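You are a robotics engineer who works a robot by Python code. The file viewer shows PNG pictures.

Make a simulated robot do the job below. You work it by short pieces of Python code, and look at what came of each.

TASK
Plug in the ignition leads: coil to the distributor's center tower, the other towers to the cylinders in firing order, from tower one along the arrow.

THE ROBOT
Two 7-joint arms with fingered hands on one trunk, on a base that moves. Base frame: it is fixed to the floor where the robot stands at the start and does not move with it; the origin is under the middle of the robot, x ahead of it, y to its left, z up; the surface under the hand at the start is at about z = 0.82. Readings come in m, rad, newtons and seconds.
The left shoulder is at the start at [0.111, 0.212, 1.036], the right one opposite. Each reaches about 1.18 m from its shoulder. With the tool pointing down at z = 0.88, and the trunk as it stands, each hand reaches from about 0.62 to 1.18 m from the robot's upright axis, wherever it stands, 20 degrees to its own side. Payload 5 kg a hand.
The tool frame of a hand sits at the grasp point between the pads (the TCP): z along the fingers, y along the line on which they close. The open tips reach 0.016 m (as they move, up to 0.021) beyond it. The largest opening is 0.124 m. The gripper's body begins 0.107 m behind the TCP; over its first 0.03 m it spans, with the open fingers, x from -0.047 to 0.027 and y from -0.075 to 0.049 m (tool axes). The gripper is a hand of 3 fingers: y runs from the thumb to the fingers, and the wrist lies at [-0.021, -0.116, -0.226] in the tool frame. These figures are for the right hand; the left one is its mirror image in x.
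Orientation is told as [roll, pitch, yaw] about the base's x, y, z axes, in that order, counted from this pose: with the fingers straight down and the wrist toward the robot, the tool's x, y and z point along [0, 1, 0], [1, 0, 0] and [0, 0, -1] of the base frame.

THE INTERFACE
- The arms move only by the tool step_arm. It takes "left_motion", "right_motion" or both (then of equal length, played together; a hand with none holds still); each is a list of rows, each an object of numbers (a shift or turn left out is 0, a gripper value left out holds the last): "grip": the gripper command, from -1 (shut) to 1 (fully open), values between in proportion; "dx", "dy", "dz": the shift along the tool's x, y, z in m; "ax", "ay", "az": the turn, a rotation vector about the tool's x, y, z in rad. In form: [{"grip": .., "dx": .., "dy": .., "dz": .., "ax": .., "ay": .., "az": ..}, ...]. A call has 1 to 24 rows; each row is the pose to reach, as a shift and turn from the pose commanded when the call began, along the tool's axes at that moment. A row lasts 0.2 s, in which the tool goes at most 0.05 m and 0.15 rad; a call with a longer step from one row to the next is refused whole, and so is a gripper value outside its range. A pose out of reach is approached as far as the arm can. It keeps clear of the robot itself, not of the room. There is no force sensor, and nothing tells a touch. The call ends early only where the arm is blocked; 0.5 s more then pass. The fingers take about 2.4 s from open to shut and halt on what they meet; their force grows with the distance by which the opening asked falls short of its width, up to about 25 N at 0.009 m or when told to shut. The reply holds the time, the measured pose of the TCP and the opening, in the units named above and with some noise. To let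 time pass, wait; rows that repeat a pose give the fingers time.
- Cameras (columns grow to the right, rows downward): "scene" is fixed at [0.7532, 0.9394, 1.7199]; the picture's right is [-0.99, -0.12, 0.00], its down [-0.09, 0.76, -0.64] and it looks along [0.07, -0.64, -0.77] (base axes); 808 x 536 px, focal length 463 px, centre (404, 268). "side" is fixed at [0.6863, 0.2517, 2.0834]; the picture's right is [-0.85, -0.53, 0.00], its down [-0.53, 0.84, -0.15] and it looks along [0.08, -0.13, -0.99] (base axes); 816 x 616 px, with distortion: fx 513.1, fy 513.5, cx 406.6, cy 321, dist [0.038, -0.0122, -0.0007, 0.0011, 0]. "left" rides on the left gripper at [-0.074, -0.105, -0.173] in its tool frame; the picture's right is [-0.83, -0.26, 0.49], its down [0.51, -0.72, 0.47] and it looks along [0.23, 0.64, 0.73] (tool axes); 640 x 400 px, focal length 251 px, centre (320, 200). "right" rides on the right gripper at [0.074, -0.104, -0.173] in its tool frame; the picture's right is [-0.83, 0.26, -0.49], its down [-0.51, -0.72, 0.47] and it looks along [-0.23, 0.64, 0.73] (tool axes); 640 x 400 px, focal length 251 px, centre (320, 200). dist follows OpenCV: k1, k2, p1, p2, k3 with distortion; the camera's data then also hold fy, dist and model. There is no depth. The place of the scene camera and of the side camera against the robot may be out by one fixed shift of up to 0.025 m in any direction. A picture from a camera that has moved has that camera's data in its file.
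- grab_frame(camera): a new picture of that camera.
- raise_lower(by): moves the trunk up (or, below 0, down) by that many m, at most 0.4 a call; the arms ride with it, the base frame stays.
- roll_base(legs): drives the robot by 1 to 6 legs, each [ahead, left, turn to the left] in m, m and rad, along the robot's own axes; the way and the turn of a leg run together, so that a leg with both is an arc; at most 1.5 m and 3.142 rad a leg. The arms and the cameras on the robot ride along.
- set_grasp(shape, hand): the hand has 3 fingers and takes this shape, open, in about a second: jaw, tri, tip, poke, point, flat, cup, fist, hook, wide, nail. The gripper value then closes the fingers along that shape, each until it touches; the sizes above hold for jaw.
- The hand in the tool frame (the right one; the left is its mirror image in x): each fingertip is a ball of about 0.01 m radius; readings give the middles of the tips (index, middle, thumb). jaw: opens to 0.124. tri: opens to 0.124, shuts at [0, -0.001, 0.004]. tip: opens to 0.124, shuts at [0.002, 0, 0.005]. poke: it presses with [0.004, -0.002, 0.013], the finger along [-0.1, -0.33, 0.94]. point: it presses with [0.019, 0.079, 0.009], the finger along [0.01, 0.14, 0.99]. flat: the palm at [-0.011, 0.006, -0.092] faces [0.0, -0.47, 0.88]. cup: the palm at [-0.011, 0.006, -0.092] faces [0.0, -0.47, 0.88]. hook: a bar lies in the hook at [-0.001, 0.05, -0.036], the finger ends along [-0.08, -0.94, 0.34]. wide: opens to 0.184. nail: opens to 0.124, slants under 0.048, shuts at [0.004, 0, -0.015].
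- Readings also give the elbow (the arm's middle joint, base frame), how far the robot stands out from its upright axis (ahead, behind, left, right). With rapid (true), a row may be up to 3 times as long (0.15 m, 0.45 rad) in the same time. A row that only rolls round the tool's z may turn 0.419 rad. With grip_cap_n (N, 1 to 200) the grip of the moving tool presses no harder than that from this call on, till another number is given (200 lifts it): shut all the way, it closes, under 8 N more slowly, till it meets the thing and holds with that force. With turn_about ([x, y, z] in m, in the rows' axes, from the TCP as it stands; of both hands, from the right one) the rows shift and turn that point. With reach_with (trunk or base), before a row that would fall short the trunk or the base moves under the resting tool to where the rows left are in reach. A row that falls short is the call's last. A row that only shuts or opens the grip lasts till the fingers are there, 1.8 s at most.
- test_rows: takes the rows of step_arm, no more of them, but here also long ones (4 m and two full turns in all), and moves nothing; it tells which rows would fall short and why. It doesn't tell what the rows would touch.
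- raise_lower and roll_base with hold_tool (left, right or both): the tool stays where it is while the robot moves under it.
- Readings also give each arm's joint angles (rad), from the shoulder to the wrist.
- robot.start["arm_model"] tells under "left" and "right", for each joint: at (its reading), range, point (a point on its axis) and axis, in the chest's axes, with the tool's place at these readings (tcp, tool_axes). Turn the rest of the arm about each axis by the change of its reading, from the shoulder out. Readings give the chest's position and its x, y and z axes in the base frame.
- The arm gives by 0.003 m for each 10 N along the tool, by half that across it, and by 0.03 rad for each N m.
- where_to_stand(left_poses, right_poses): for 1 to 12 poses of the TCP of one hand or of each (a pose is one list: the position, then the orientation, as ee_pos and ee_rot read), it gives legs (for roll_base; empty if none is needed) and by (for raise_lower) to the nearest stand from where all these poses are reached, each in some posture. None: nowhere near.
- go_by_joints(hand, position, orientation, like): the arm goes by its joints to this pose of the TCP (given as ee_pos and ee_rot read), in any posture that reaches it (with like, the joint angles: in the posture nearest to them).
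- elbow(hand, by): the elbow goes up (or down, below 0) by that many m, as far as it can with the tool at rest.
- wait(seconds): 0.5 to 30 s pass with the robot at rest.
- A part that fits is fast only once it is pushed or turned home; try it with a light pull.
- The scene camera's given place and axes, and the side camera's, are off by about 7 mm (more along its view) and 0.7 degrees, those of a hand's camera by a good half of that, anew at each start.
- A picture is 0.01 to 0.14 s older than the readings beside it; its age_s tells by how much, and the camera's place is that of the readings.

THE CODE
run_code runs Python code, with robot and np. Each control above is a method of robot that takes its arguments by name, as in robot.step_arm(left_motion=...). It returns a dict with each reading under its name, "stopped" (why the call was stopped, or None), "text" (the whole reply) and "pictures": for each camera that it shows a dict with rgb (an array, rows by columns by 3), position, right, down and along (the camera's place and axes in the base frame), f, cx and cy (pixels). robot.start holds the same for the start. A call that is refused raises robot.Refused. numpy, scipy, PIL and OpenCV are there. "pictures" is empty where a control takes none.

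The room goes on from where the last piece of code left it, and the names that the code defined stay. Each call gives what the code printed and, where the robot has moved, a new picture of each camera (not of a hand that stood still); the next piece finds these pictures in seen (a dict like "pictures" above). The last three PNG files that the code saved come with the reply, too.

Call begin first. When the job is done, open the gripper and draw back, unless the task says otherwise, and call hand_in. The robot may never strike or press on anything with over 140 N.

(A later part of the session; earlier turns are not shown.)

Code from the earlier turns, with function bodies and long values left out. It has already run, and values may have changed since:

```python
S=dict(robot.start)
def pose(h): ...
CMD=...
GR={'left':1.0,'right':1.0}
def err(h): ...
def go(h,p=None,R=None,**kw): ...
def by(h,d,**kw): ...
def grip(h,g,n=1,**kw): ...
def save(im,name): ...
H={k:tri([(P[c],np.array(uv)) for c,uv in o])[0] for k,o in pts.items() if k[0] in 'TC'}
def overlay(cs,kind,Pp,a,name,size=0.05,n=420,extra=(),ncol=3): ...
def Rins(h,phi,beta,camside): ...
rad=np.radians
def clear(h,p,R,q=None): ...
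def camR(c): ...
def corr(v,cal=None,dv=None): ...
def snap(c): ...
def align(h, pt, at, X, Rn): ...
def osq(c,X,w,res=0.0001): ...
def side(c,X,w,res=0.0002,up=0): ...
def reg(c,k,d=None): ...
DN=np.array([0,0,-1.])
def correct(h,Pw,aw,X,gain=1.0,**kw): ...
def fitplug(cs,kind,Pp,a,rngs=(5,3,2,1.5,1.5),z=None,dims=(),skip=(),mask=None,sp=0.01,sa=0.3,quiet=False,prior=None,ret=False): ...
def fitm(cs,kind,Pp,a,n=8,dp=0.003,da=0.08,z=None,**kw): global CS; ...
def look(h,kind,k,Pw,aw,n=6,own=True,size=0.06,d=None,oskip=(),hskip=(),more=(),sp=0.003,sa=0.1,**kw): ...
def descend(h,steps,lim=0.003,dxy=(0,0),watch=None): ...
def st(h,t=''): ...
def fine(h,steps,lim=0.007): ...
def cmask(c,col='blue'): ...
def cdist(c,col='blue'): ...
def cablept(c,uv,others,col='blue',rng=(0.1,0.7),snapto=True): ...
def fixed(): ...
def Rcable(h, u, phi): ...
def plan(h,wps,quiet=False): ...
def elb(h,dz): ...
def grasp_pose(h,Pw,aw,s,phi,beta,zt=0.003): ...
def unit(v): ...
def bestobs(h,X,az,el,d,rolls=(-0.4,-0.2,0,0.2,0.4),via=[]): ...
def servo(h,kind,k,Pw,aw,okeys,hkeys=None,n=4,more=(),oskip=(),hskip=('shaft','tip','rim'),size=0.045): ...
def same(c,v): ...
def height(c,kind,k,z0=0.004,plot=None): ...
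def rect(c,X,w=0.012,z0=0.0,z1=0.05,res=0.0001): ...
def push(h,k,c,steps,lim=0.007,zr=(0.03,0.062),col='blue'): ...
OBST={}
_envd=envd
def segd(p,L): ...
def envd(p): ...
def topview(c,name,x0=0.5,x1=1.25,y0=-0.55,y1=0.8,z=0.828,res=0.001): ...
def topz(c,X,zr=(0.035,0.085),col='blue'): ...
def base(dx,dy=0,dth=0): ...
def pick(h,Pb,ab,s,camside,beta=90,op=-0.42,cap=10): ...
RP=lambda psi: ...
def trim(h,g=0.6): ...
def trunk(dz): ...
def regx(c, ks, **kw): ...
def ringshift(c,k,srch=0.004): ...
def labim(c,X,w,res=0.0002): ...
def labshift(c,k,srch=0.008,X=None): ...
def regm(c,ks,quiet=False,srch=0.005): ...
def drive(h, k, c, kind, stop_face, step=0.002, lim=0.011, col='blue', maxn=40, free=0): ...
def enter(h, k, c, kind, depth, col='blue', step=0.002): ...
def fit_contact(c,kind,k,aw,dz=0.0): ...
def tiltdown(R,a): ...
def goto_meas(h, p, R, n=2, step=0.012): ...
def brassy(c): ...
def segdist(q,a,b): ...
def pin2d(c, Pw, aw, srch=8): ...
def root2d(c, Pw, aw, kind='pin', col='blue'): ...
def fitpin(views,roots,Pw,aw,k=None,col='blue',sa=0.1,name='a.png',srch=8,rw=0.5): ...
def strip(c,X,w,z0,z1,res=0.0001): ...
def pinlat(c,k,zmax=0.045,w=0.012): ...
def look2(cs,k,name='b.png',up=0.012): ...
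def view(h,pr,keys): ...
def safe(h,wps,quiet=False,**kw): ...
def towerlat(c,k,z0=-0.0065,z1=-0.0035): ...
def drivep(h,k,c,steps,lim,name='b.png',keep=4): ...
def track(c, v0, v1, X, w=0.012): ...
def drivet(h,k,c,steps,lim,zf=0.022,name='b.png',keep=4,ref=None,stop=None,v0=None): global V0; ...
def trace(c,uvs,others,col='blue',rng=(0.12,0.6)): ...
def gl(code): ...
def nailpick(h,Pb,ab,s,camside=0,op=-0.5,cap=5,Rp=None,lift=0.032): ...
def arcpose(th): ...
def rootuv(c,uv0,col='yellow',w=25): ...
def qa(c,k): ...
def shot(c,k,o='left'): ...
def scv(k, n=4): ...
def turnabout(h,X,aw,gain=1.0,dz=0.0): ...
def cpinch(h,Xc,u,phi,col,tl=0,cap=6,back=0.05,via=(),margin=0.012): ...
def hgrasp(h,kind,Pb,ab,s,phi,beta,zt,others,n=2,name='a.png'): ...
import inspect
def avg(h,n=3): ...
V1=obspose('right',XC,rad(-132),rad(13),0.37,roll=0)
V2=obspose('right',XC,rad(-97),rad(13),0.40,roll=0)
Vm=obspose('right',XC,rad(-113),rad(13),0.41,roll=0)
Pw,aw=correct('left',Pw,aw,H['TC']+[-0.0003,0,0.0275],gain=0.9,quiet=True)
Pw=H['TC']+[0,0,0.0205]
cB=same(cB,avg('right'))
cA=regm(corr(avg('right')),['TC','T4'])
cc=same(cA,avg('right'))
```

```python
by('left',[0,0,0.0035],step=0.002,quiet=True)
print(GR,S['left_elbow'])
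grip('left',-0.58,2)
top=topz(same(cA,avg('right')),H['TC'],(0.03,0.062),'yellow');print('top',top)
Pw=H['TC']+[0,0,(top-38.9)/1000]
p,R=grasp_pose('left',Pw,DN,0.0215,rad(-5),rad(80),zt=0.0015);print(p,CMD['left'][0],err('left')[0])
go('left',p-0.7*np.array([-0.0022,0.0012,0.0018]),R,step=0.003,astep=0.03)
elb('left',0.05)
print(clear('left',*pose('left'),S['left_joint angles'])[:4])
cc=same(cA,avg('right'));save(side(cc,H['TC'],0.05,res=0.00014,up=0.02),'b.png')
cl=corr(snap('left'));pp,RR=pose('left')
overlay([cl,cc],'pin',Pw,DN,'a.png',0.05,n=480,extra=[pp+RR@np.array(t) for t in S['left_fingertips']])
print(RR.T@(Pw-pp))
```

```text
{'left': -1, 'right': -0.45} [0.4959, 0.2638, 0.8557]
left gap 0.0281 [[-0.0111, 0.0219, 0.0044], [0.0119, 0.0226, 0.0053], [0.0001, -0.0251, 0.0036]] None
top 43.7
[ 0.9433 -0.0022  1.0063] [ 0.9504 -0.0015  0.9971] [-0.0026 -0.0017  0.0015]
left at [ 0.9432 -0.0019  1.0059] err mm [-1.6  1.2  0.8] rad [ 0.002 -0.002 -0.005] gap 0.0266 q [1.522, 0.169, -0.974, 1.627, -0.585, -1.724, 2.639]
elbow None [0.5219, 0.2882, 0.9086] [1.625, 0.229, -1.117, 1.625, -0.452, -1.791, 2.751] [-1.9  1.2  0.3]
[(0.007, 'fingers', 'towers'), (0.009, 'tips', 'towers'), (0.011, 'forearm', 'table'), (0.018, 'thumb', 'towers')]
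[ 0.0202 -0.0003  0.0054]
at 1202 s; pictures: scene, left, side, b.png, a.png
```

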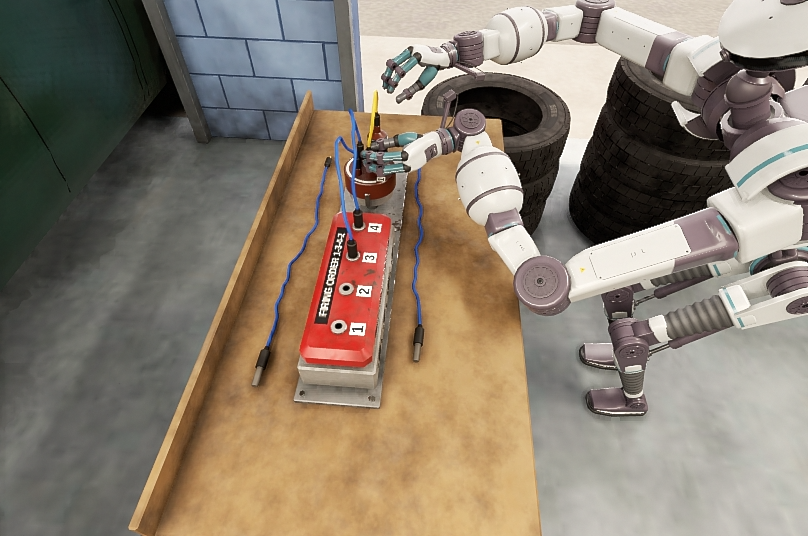

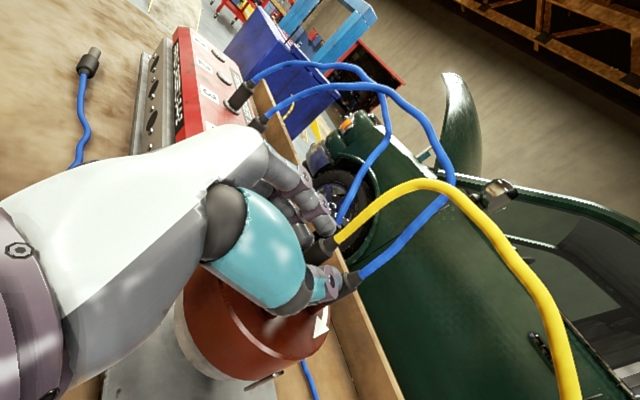

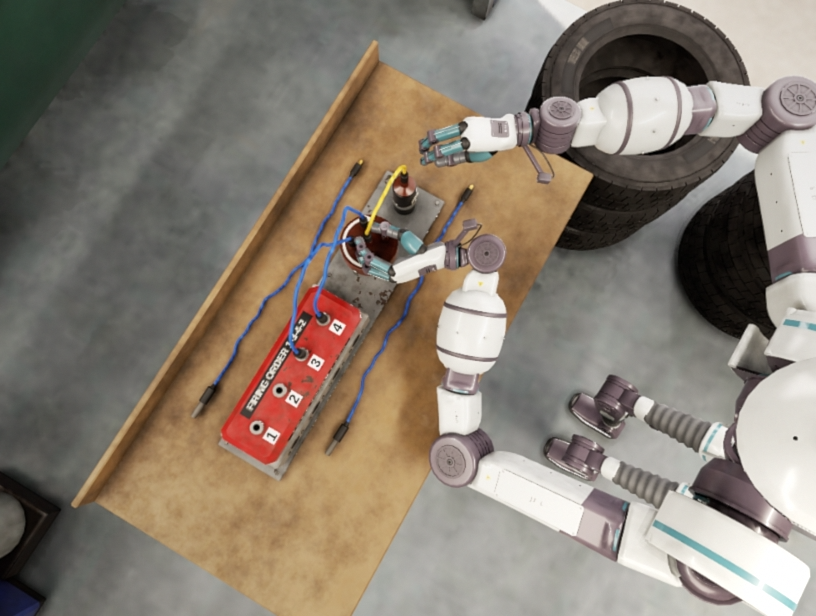

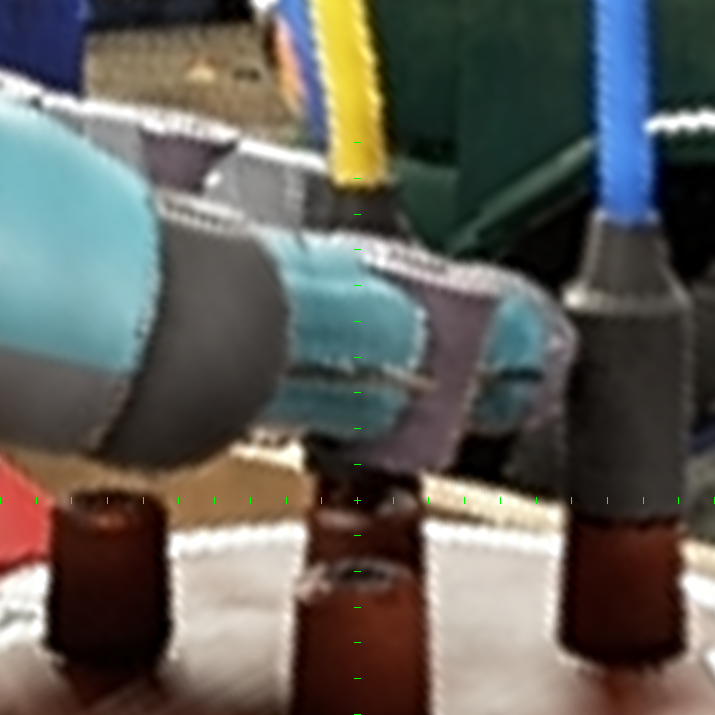

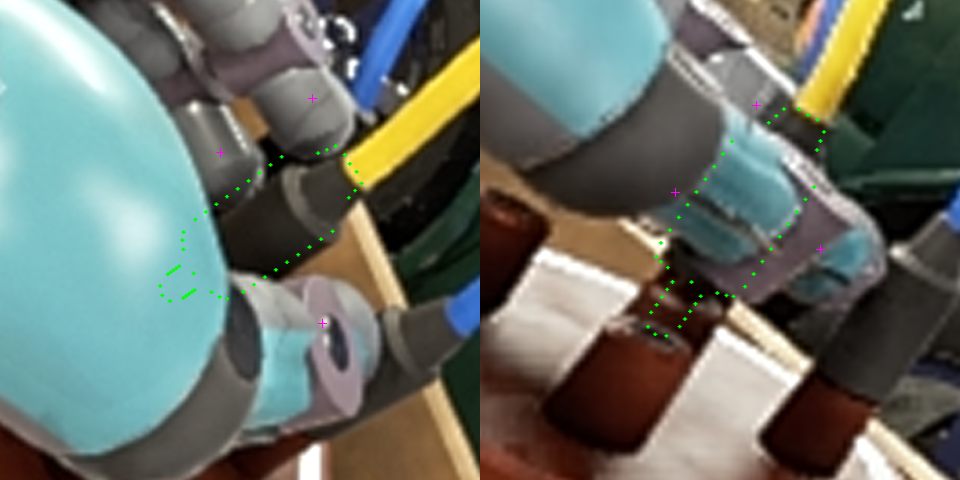

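```python
grip('left',-1,3,grip_cap_n=22)
print(np.round(err('left')[0]*1000,1),'top',topz(same(cA,avg('right')),H['TC'],(0.03,0.062),'yellow'))
def pushhome(h,k,c,col,done,maxn=10,lim=0.0105,step=0.002):
    o='right' if h=='left' else 'left'
    for i in range(maxn):
        by(h,[0,0,-step],quiet=True,settle=3);e=err(h);t=topz(same(c,avg(o,2)),H[k],(0.03,0.075),col)
        print('cmd %.4f z %.4f'%(CMD[h][0][2],pose(h)[0][2]),np.round(e[0]*1000,1),np.round(e[1],3),'top %.1f'%t,'gap',S[h+'_finger_gap'],'elb %.3f'%S[h+'_elbow'][2])
        if t<=done or e[0][2]>lim:break
    return t
pushhome('left','TC',cA,'yellow',39.6)
cc=same(cA,avg('right'));save(side(cc,H['TC'],0.05,res=0.00014,up=0.02),'b.png')
```

```text
left gap 0.0118 [[-0.0112, 0.0142, 0.0054], [0.0122, 0.0148, 0.0055], [-0.0002, -0.0159, 0.0035]] None
[-2.1  1.2  1.1] top 44.2
cmd 1.0031 z 1.0061 [-2.3  1.   3. ] [ 0.003 -0.003  0.   ] top 44.1 gap 0.0117 elb 0.901
cmd 1.0011 z 1.0061 [-2.4  1.1  5. ] [ 0.003 -0.003  0.   ] top 43.8 gap 0.0119 elb 0.901
cmd 0.9991 z 1.0058 [-2.5  1.3  6.7] [ 0.002 -0.006  0.   ] top 43.4 gap 0.0119 elb 0.901
cmd 0.9971 z 1.0060 [-2.9  1.7  8.9] [ 0.002 -0.008  0.   ] top 43.3 gap 0.0115 elb 0.899
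cmd 0.9951 z 1.0055 [-2.9  1.6 10.4] [ 0.003 -0.012 -0.001] top 43.0 gap 0.0115 elb 0.901
cmd 0.9931 z 1.0036 [-1.4  1.8 10.5] [ 0.003 -0.012 -0.002] top 42.2 gap 0.012 elb 0.897
at 1209 s; pictures: scene, left, side, b.png
```

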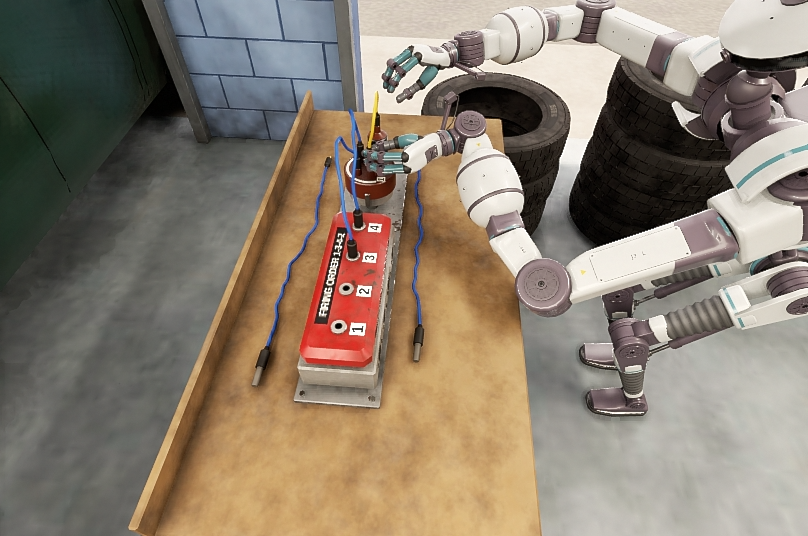

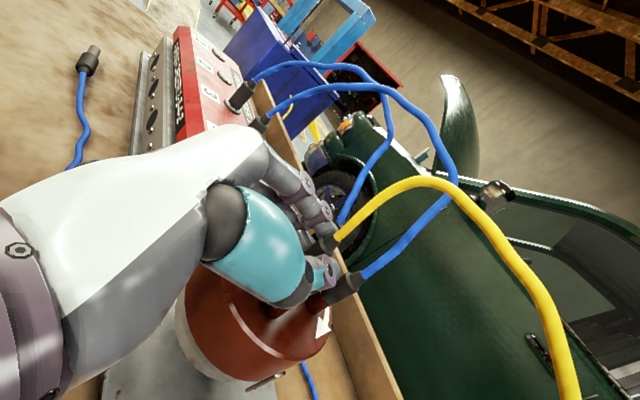

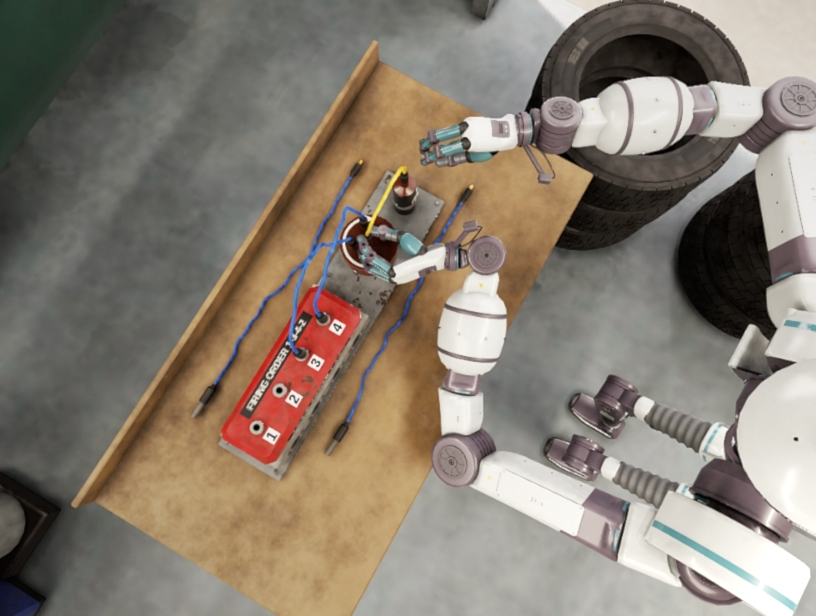

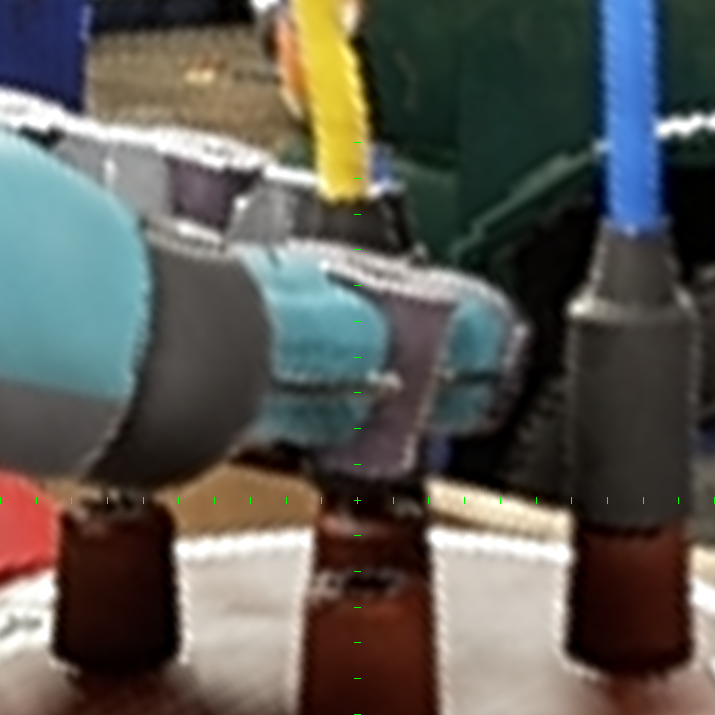

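```python
def rootlat(c,k,col,zt=None):
    # lateral place of the cable just above the plug, against the tower
    t=topz(c,H[k],(0.03,0.075),col) if zt is None else zt
    im,g,zz,n=strip(c,H[k],0.015,t/1000+0.0015,t/1000+0.004);pr=im.mean(0)
    s=(pr[:,2]-pr[:,0]) if col=='blue' else (pr[:,1]-pr[:,2]);w=np.clip(s/ s.max()-0.3,0,0.4)
    j=s.argmax();sel=np.abs(g-g[j])<7;u=(w[sel]*g[sel]).sum()/w[sel].sum()
    return t,u,n
by('left',[0,0,0.0075],step=0.003,quiet=True);print(np.round(err('left')[0]*1000,1))
cA=regm(corr(avg('right')),['T4','T1']);print(rootlat(cA,'TC','yellow'),towerlat(cA,'TC'))
save(side(cA,H['TC'],0.05,res=0.00014,up=0.02),'b.png')
cl=corr(avg('left'));pp,RR=pose('left')
overlay([cl,cA],'pin',H['TC']+[0,0,0.0045],DN,'a.png',0.05,n=480,extra=[pp+RR@np.array(t) for t in S['left_fingertips']])
```

```text
[-0.2  3.   3.7]
regm right [ 0.6  0.6 -0.5 -0.7  0.3 -3. ] res px [-0.2 -0.2  0.2  0.2]
(43.5, np.float64(-2.486908538741423), array([ 0.7397, -0.6729,  0.    ])) (np.float64(1.237202014210741), np.float64(8.218645948227788))
at 1210 s; pictures: scene, side, b.png, a.png
```

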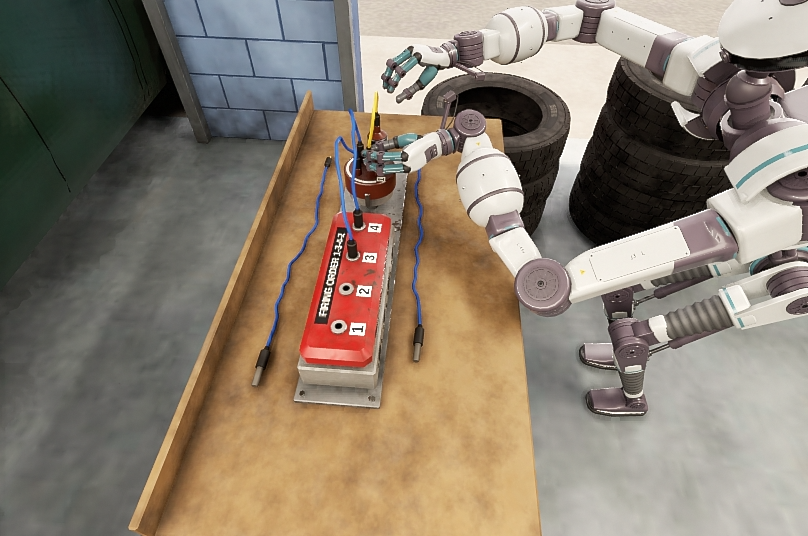

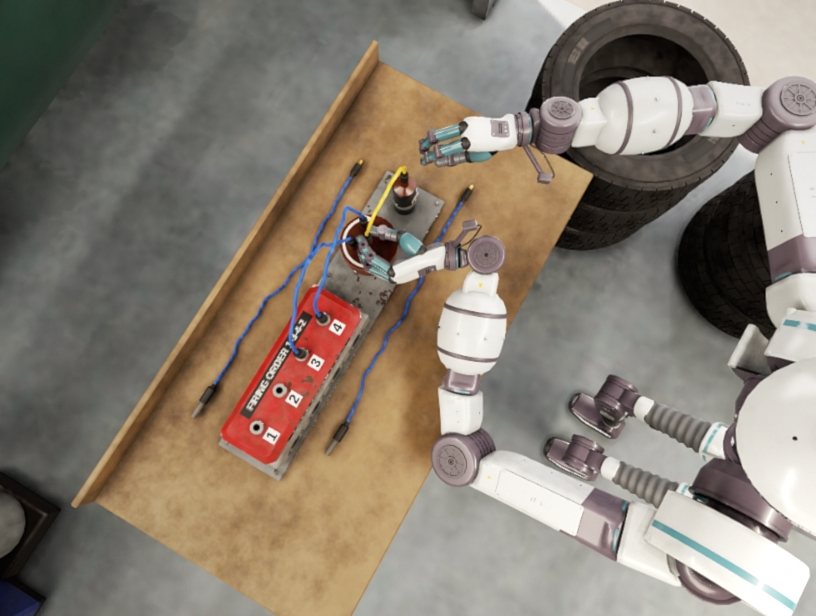

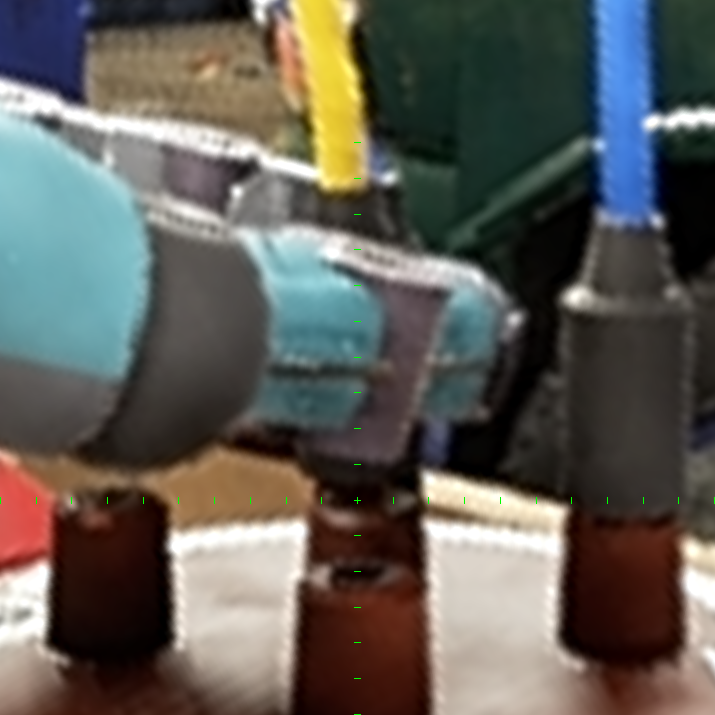

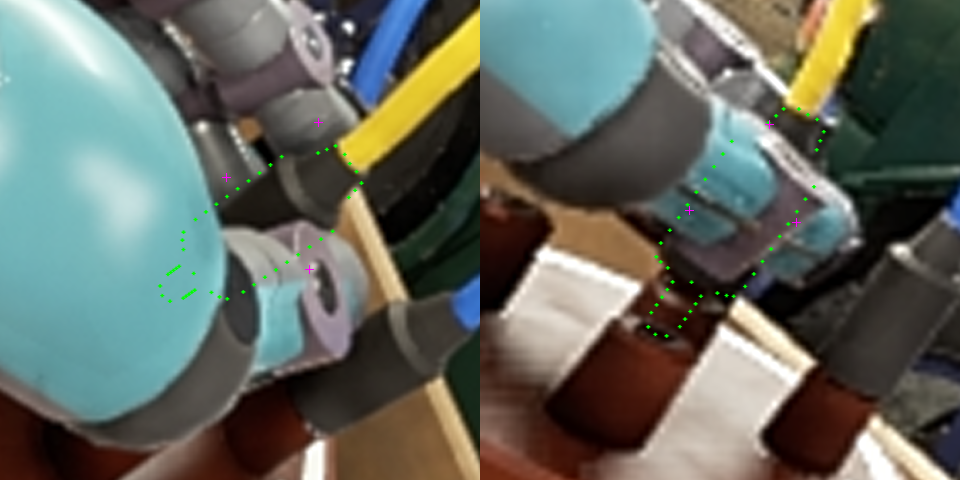

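```python
print(safe('right',[Vm,V2]))
robot.wait(seconds=0.5);cB=regm(corr(avg('right')),['T4','T1'])
print(rootlat(cB,'TC','yellow'),towerlat(cB,'TC'))
save(side(cB,H['TC'],0.05,res=0.00014,up=0.02),'b.png')
```

```text
plan right ikerr 0.0000 limit (0.52, 4) q [ 2.15  0.55 -1.68  0.55  0.1   1.26  1.47] [(0.041, 'tips', 'cableY'), (0.045, 'fingers', 'cableY')]
right at [ 1.0273 -0.2221  1.0619] err mm [-1.6 -1.9  3.1] rad [ 0.003 -0.001 -0.003] gap 0.0343 q [2.166, 0.565, -1.703, 0.592, 0.133, 1.243, 1.457]
True
regm right [ 0.1 -0.5 -0.5 -0.4  0.1  6.4] res px [ 0.4  0.6 -0.6 -0.8]
(42.6, np.float64(-3.4835244892054593), array([ 0.9916, -0.1294,  0.    ])) (np.float64(3.160264750168819), np.float64(7.403480809226803))
at 1213 s; pictures: scene, right, side, b.png
```

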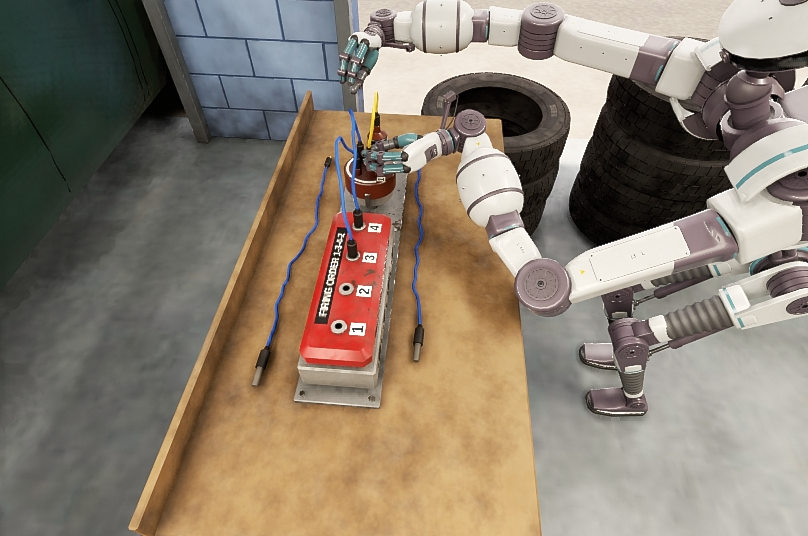

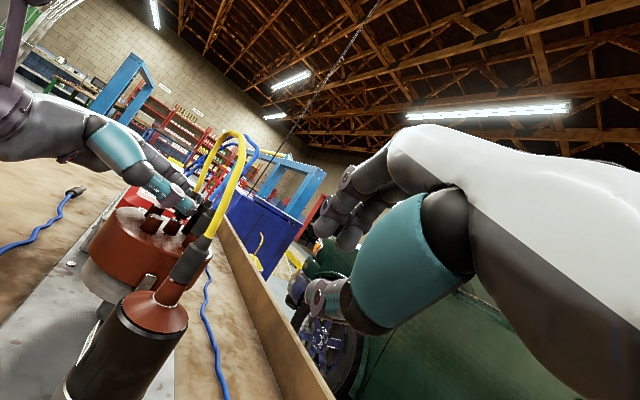

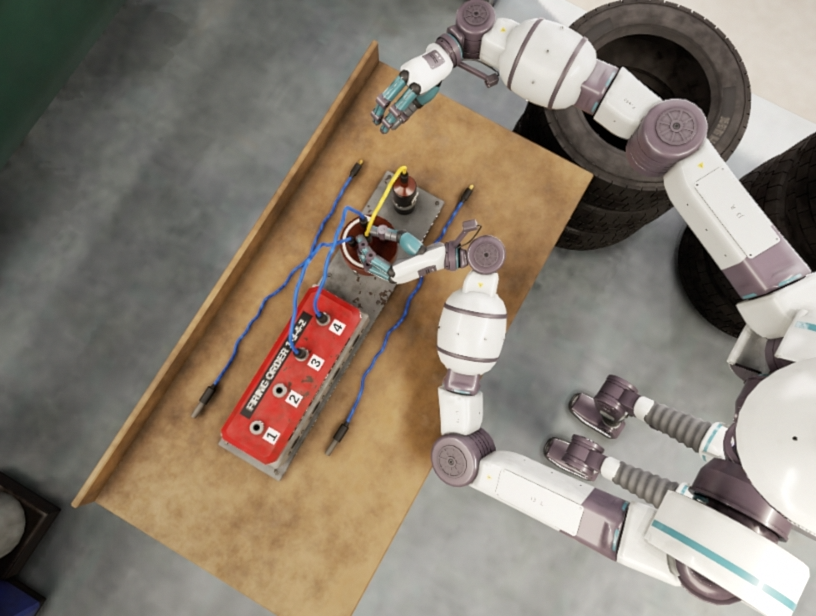

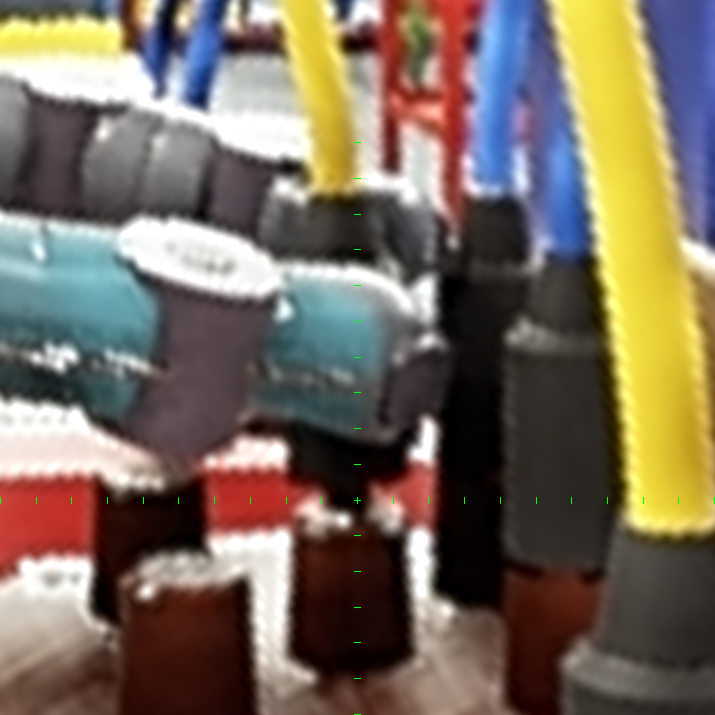

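```python
turnabout('left',H['TC']-[0,0,0.005],unit([0.04,-0.057,-1]),gain=1.0)
print(np.round(err('left')[0]*1000,1),S['left_joint angles'],S['left_elbow'])
cB=same(cB,avg('right'));print(rootlat(cB,'TC','yellow'))
iB=side(cB,H['TC'],0.04,res=0.00014,up=0.02)
print(safe('right',[Vm,V1]))
robot.wait(seconds=0.5);cA=regm(corr(avg('right')),['T4','T1']);print(rootlat(cA,'TC','yellow'),towerlat(cA,'TC'))
save(np.hstack([side(cA,H['TC'],0.04,res=0.00014,up=0.02),iB]),'b.png')
```

```text
[-0.4  1.3  4.1] [1.62, 0.218, -1.101, 1.618, -0.466, -1.794, 2.669] [0.5199, 0.2829, 0.9024]
(42.49999999999999, np.float64(-1.5304531413206135), array([ 0.9916, -0.1294,  0.    ]))
plan right ikerr 0.0000 limit (0.75, 4) q [ 2.01  1.09 -1.45  1.77  0.16 -0.01  1.29] [(0.04, 'tips', 'cableY'), (0.043, 'fingers', 'cableY')]
right at [ 0.908  -0.2059  1.0525] err mm [-0.2  1.4  0.5] rad [-0.002 -0.005  0.001] gap 0.0343 q [2.007, 1.094, -1.449, 1.772, 0.187, -0.016, 1.267]
True
regm right [ 0.5 -0.1  0.7 -1.  -1.4 -0.4] res px [ 0.1 -0.2 -0.1  0.1]
(43.79999999999999, np.float64(0.5843439869221219), array([ 0.7412, -0.6712,  0.    ])) (np.float64(1.199855496333746), np.float64(8.095608590406627))
at 1218 s; pictures: scene, right, side, b.png
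```

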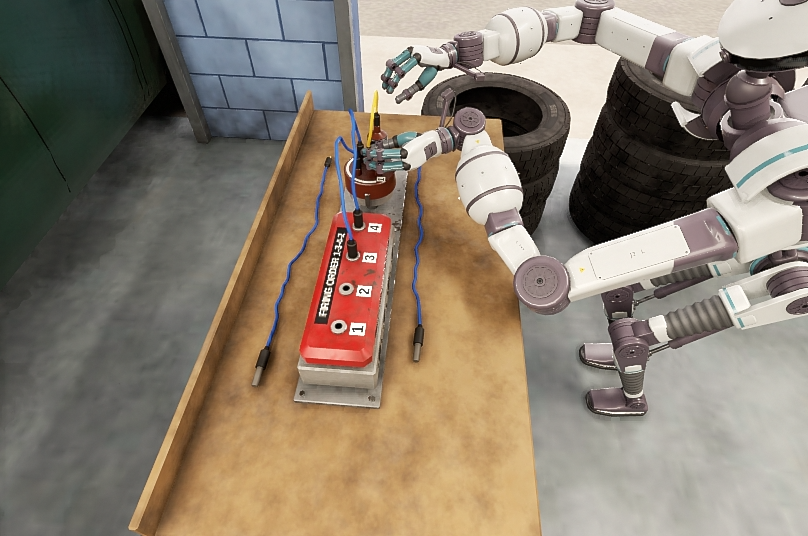

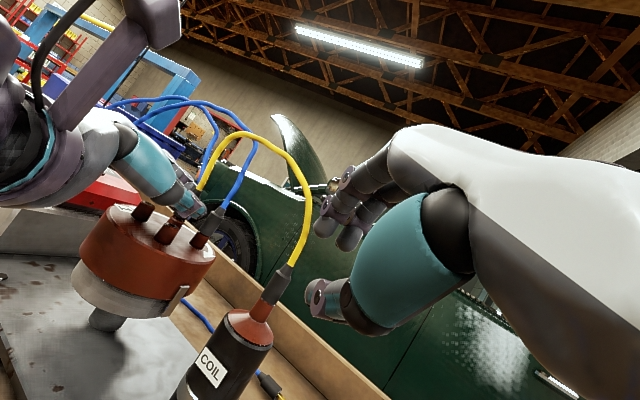

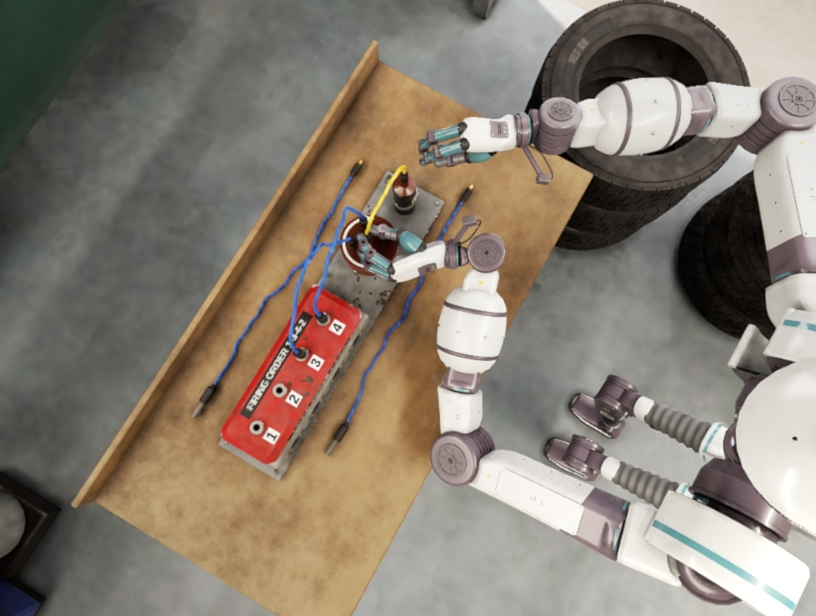

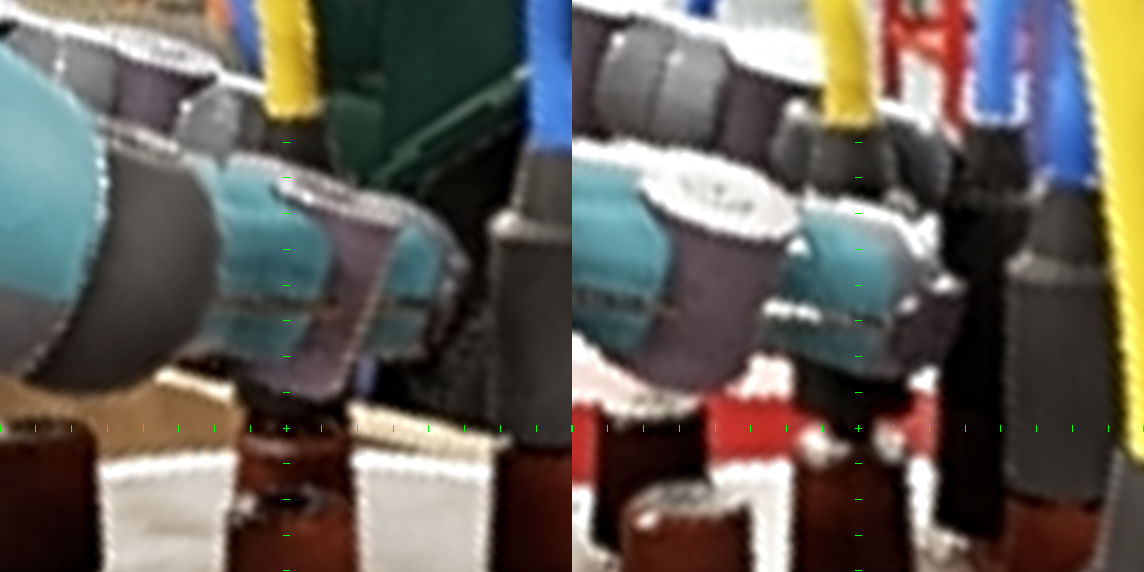

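```python
pushhome('left','TC',cA,'yellow',39.3,lim=0.0108)
cc=same(cA,avg('right'));print(rootlat(cc,'TC','yellow'),towerlat(cc,'TC'));save(side(cc,H['TC'],0.05,res=0.00014,up=0.02),'b.png')
```

```text
cmd 0.9985 z 1.0035 [-3.   2.3  5. ] [ 0.002 -0.005  0.   ] top 43.7 gap 0.0121 elb 0.904
cmd 0.9965 z 1.0032 [-3.2  2.2  6.7] [ 0.004 -0.007  0.002] top 43.2 gap 0.0121 elb 0.904
cmd 0.9945 z 1.0031 [-0.9  2.3  8.6] [ 0.005 -0.008  0.001] top 43.1 gap 0.0122 elb 0.902
cmd 0.9925 z 1.0005 [-2.8  2.4  8. ] [ 0.003 -0.006  0.001] top 39.7 gap 0.0116 elb 0.902
cmd 0.9905 z 1.0000 [-3.1  2.3  9.5] [ 0.004 -0.01   0.002] top 39.2 gap 0.0116 elb 0.902
(39.199999999999996, np.float64(0.09177879745838567), array([ 0.7412, -0.6712,  0.    ])) (np.float64(1.844228397413966), np.float64(8.013020013272552))
at 1222 s; pictures: scene, left, side, b.png
```

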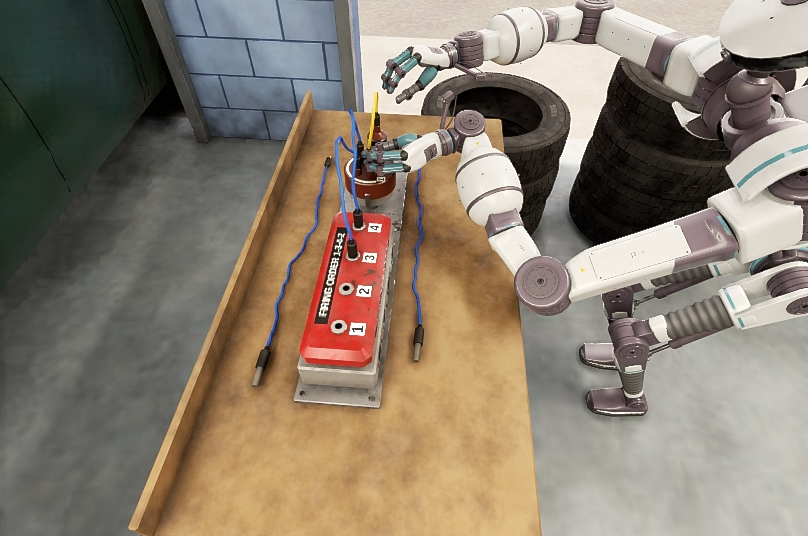

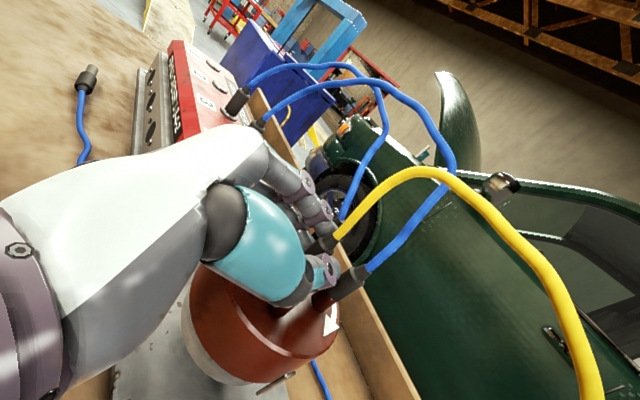

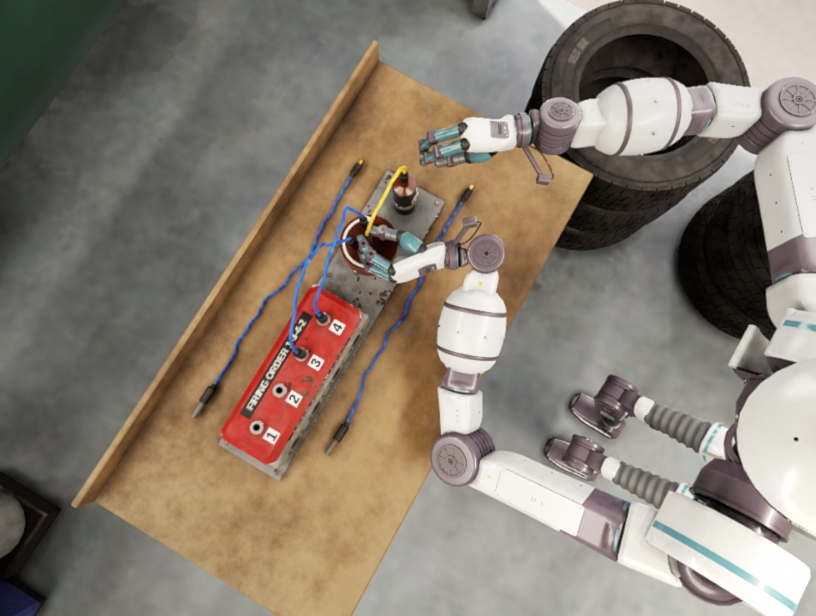

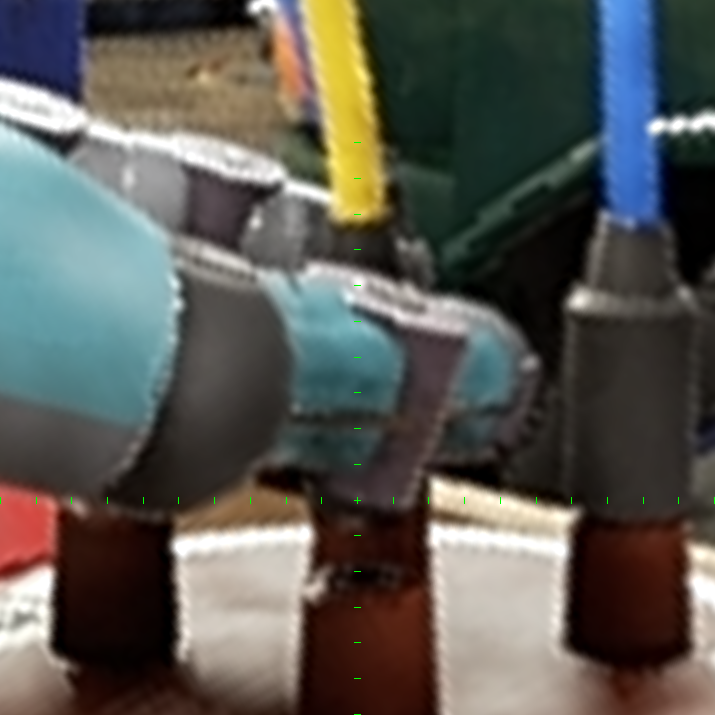

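```python
pushhome('left','TC',cA,'yellow',30,maxn=1,step=0.0012)
by('left',[0,0,0.008],step=0.003,quiet=True);print(np.round(err('left')[0]*1000,1))
grip('left',-0.56,2)
R=CMD['left'][1];by('left',-R[:,2]*0.035+[0,0,0.002],step=0.008,quiet=True)
print(safe('left',[(CMD['left'][0]+[-0.09,0.05,0.06],R)],margin=0.004))
robot.wait(seconds=0.5);cA=regm(corr(avg('right')),['T4','T1'])
for k,col in(('TC','yellow'),('T3','blue')):print(k,rootlat(cA,k,col)[:2])
save(side(cA,H['TC'],0.055,res=0.00014,up=0.02),'b.png')
```

```text
cmd 0.9893 z 1.0003 [-1.9  1.8 11. ] [ 0.004 -0.01   0.002] top 39.2 gap 0.0116 elb 0.904
[-1.2  1.9  1.7]
left gap 0.028 [[-0.0117, 0.0231, 0.0051], [0.012, 0.023, 0.0037], [0.0005, -0.0242, 0.003]] None
plan left ikerr 0.0000 limit (0.0, 6) q [ 1.54  0.32 -1.    2.03 -0.53 -2.01  2.45] [(-0.007, 'forearm', 'table'), (0.028, 'tips', 'towers')]
NOT MOVED every row is in reach
left fingertips at the last pose, as now bent (base frame): [[0.829, 0.071, 1.081], [0.824, 0.072, 1.057], [0.821, 0.025, 1.067]]
False
regm right [-0.6  1.4  0.   0.9  0.3  1.3] res px [-0.2 -0.1  0.1  0.1]
TC (39.3, np.float64(-0.8939847147248876))
T3 (39.3, np.float64(0.6494106115167504))
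at 1228 s; pictures: scene, left, side, b.png
```

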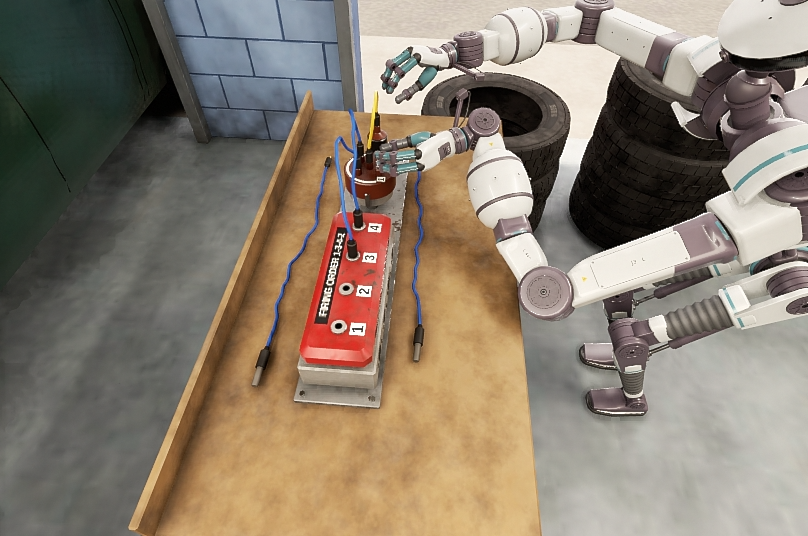

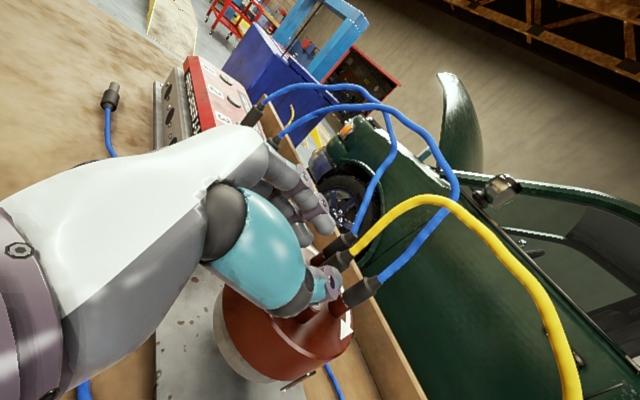

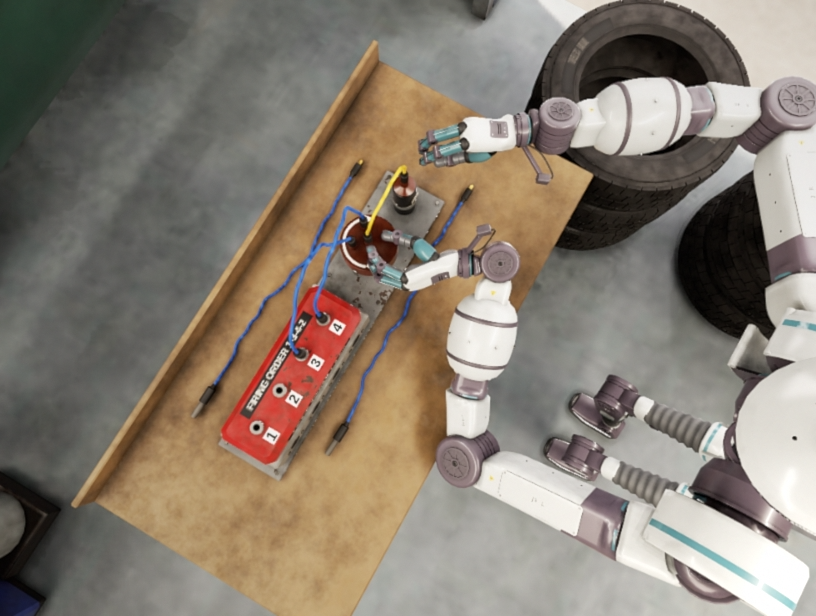

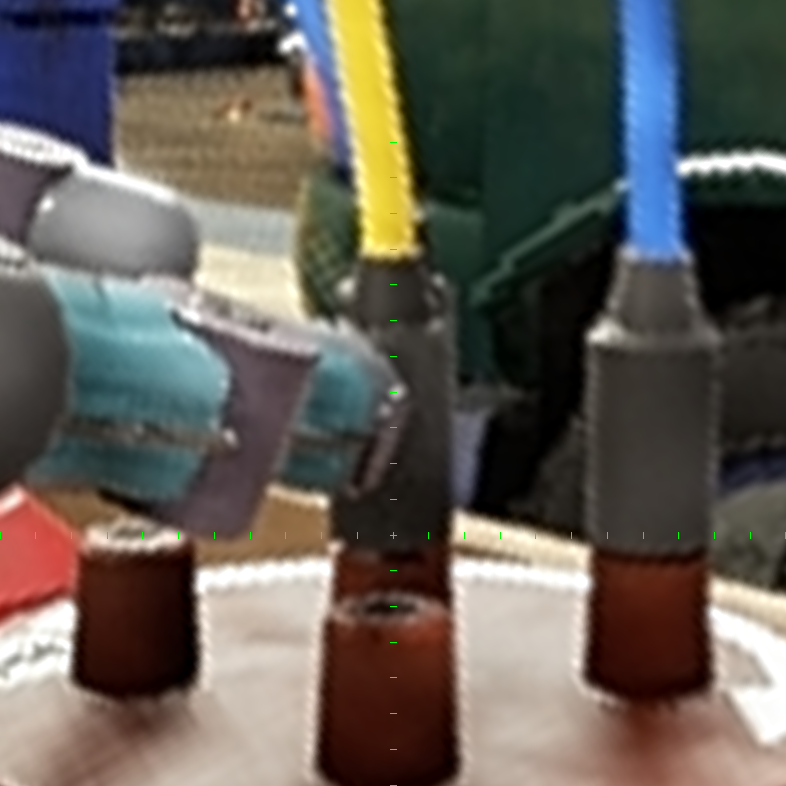

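```python
OBST['Y']=np.array([[0.95,-0.1623,0.98],[0.95,-0.1623,1.02],[0.95,-0.16,1.07],[0.94,-0.13,1.115],[0.93,-0.07,1.125],[0.935,-0.015,1.085],[0.944,-0.002,1.02],[0.9448,-0.0023,0.98]])
p,R=CMD['left']
print(safe('left',[(p+[-0.03,0.01,0.05],R),(np.array([0.82,0.12,1.12]),Rins('left',rad(-35),rad(65),0))],margin=-0.01))
print(safe('right',[(np.array([0.82,-0.28,1.10]),CMD['right'][1])]))
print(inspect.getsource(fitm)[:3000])
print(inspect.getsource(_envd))
```

```text
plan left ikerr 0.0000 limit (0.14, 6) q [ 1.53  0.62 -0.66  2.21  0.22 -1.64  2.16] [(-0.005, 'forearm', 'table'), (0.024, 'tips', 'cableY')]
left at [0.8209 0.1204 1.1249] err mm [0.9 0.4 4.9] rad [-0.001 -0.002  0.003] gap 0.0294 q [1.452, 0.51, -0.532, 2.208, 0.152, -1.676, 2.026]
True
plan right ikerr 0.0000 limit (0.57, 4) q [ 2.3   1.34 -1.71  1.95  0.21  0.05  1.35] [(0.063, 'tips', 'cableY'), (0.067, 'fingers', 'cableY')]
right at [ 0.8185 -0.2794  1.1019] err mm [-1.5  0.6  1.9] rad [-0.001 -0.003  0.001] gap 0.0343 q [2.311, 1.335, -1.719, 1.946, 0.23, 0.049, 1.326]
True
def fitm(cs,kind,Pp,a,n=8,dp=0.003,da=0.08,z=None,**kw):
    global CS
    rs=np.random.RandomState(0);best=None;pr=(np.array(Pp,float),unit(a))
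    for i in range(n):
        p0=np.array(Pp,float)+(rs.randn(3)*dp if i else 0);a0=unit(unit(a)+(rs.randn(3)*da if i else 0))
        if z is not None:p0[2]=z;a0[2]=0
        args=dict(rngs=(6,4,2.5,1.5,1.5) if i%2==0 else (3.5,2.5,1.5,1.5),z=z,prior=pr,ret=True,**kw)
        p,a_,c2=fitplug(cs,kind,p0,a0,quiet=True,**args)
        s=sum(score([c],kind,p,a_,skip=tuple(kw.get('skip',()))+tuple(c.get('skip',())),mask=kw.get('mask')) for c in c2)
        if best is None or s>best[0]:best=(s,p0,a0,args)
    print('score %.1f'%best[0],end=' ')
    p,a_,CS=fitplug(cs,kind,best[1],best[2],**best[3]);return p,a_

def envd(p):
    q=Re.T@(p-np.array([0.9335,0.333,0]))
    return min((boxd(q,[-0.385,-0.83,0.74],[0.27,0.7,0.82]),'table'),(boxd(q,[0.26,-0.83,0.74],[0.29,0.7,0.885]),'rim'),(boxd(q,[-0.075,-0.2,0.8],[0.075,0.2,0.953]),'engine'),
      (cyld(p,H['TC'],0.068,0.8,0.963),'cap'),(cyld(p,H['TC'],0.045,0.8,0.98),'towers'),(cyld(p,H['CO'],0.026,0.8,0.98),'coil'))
at 1233 s; pictures: scene, right, left, side
```

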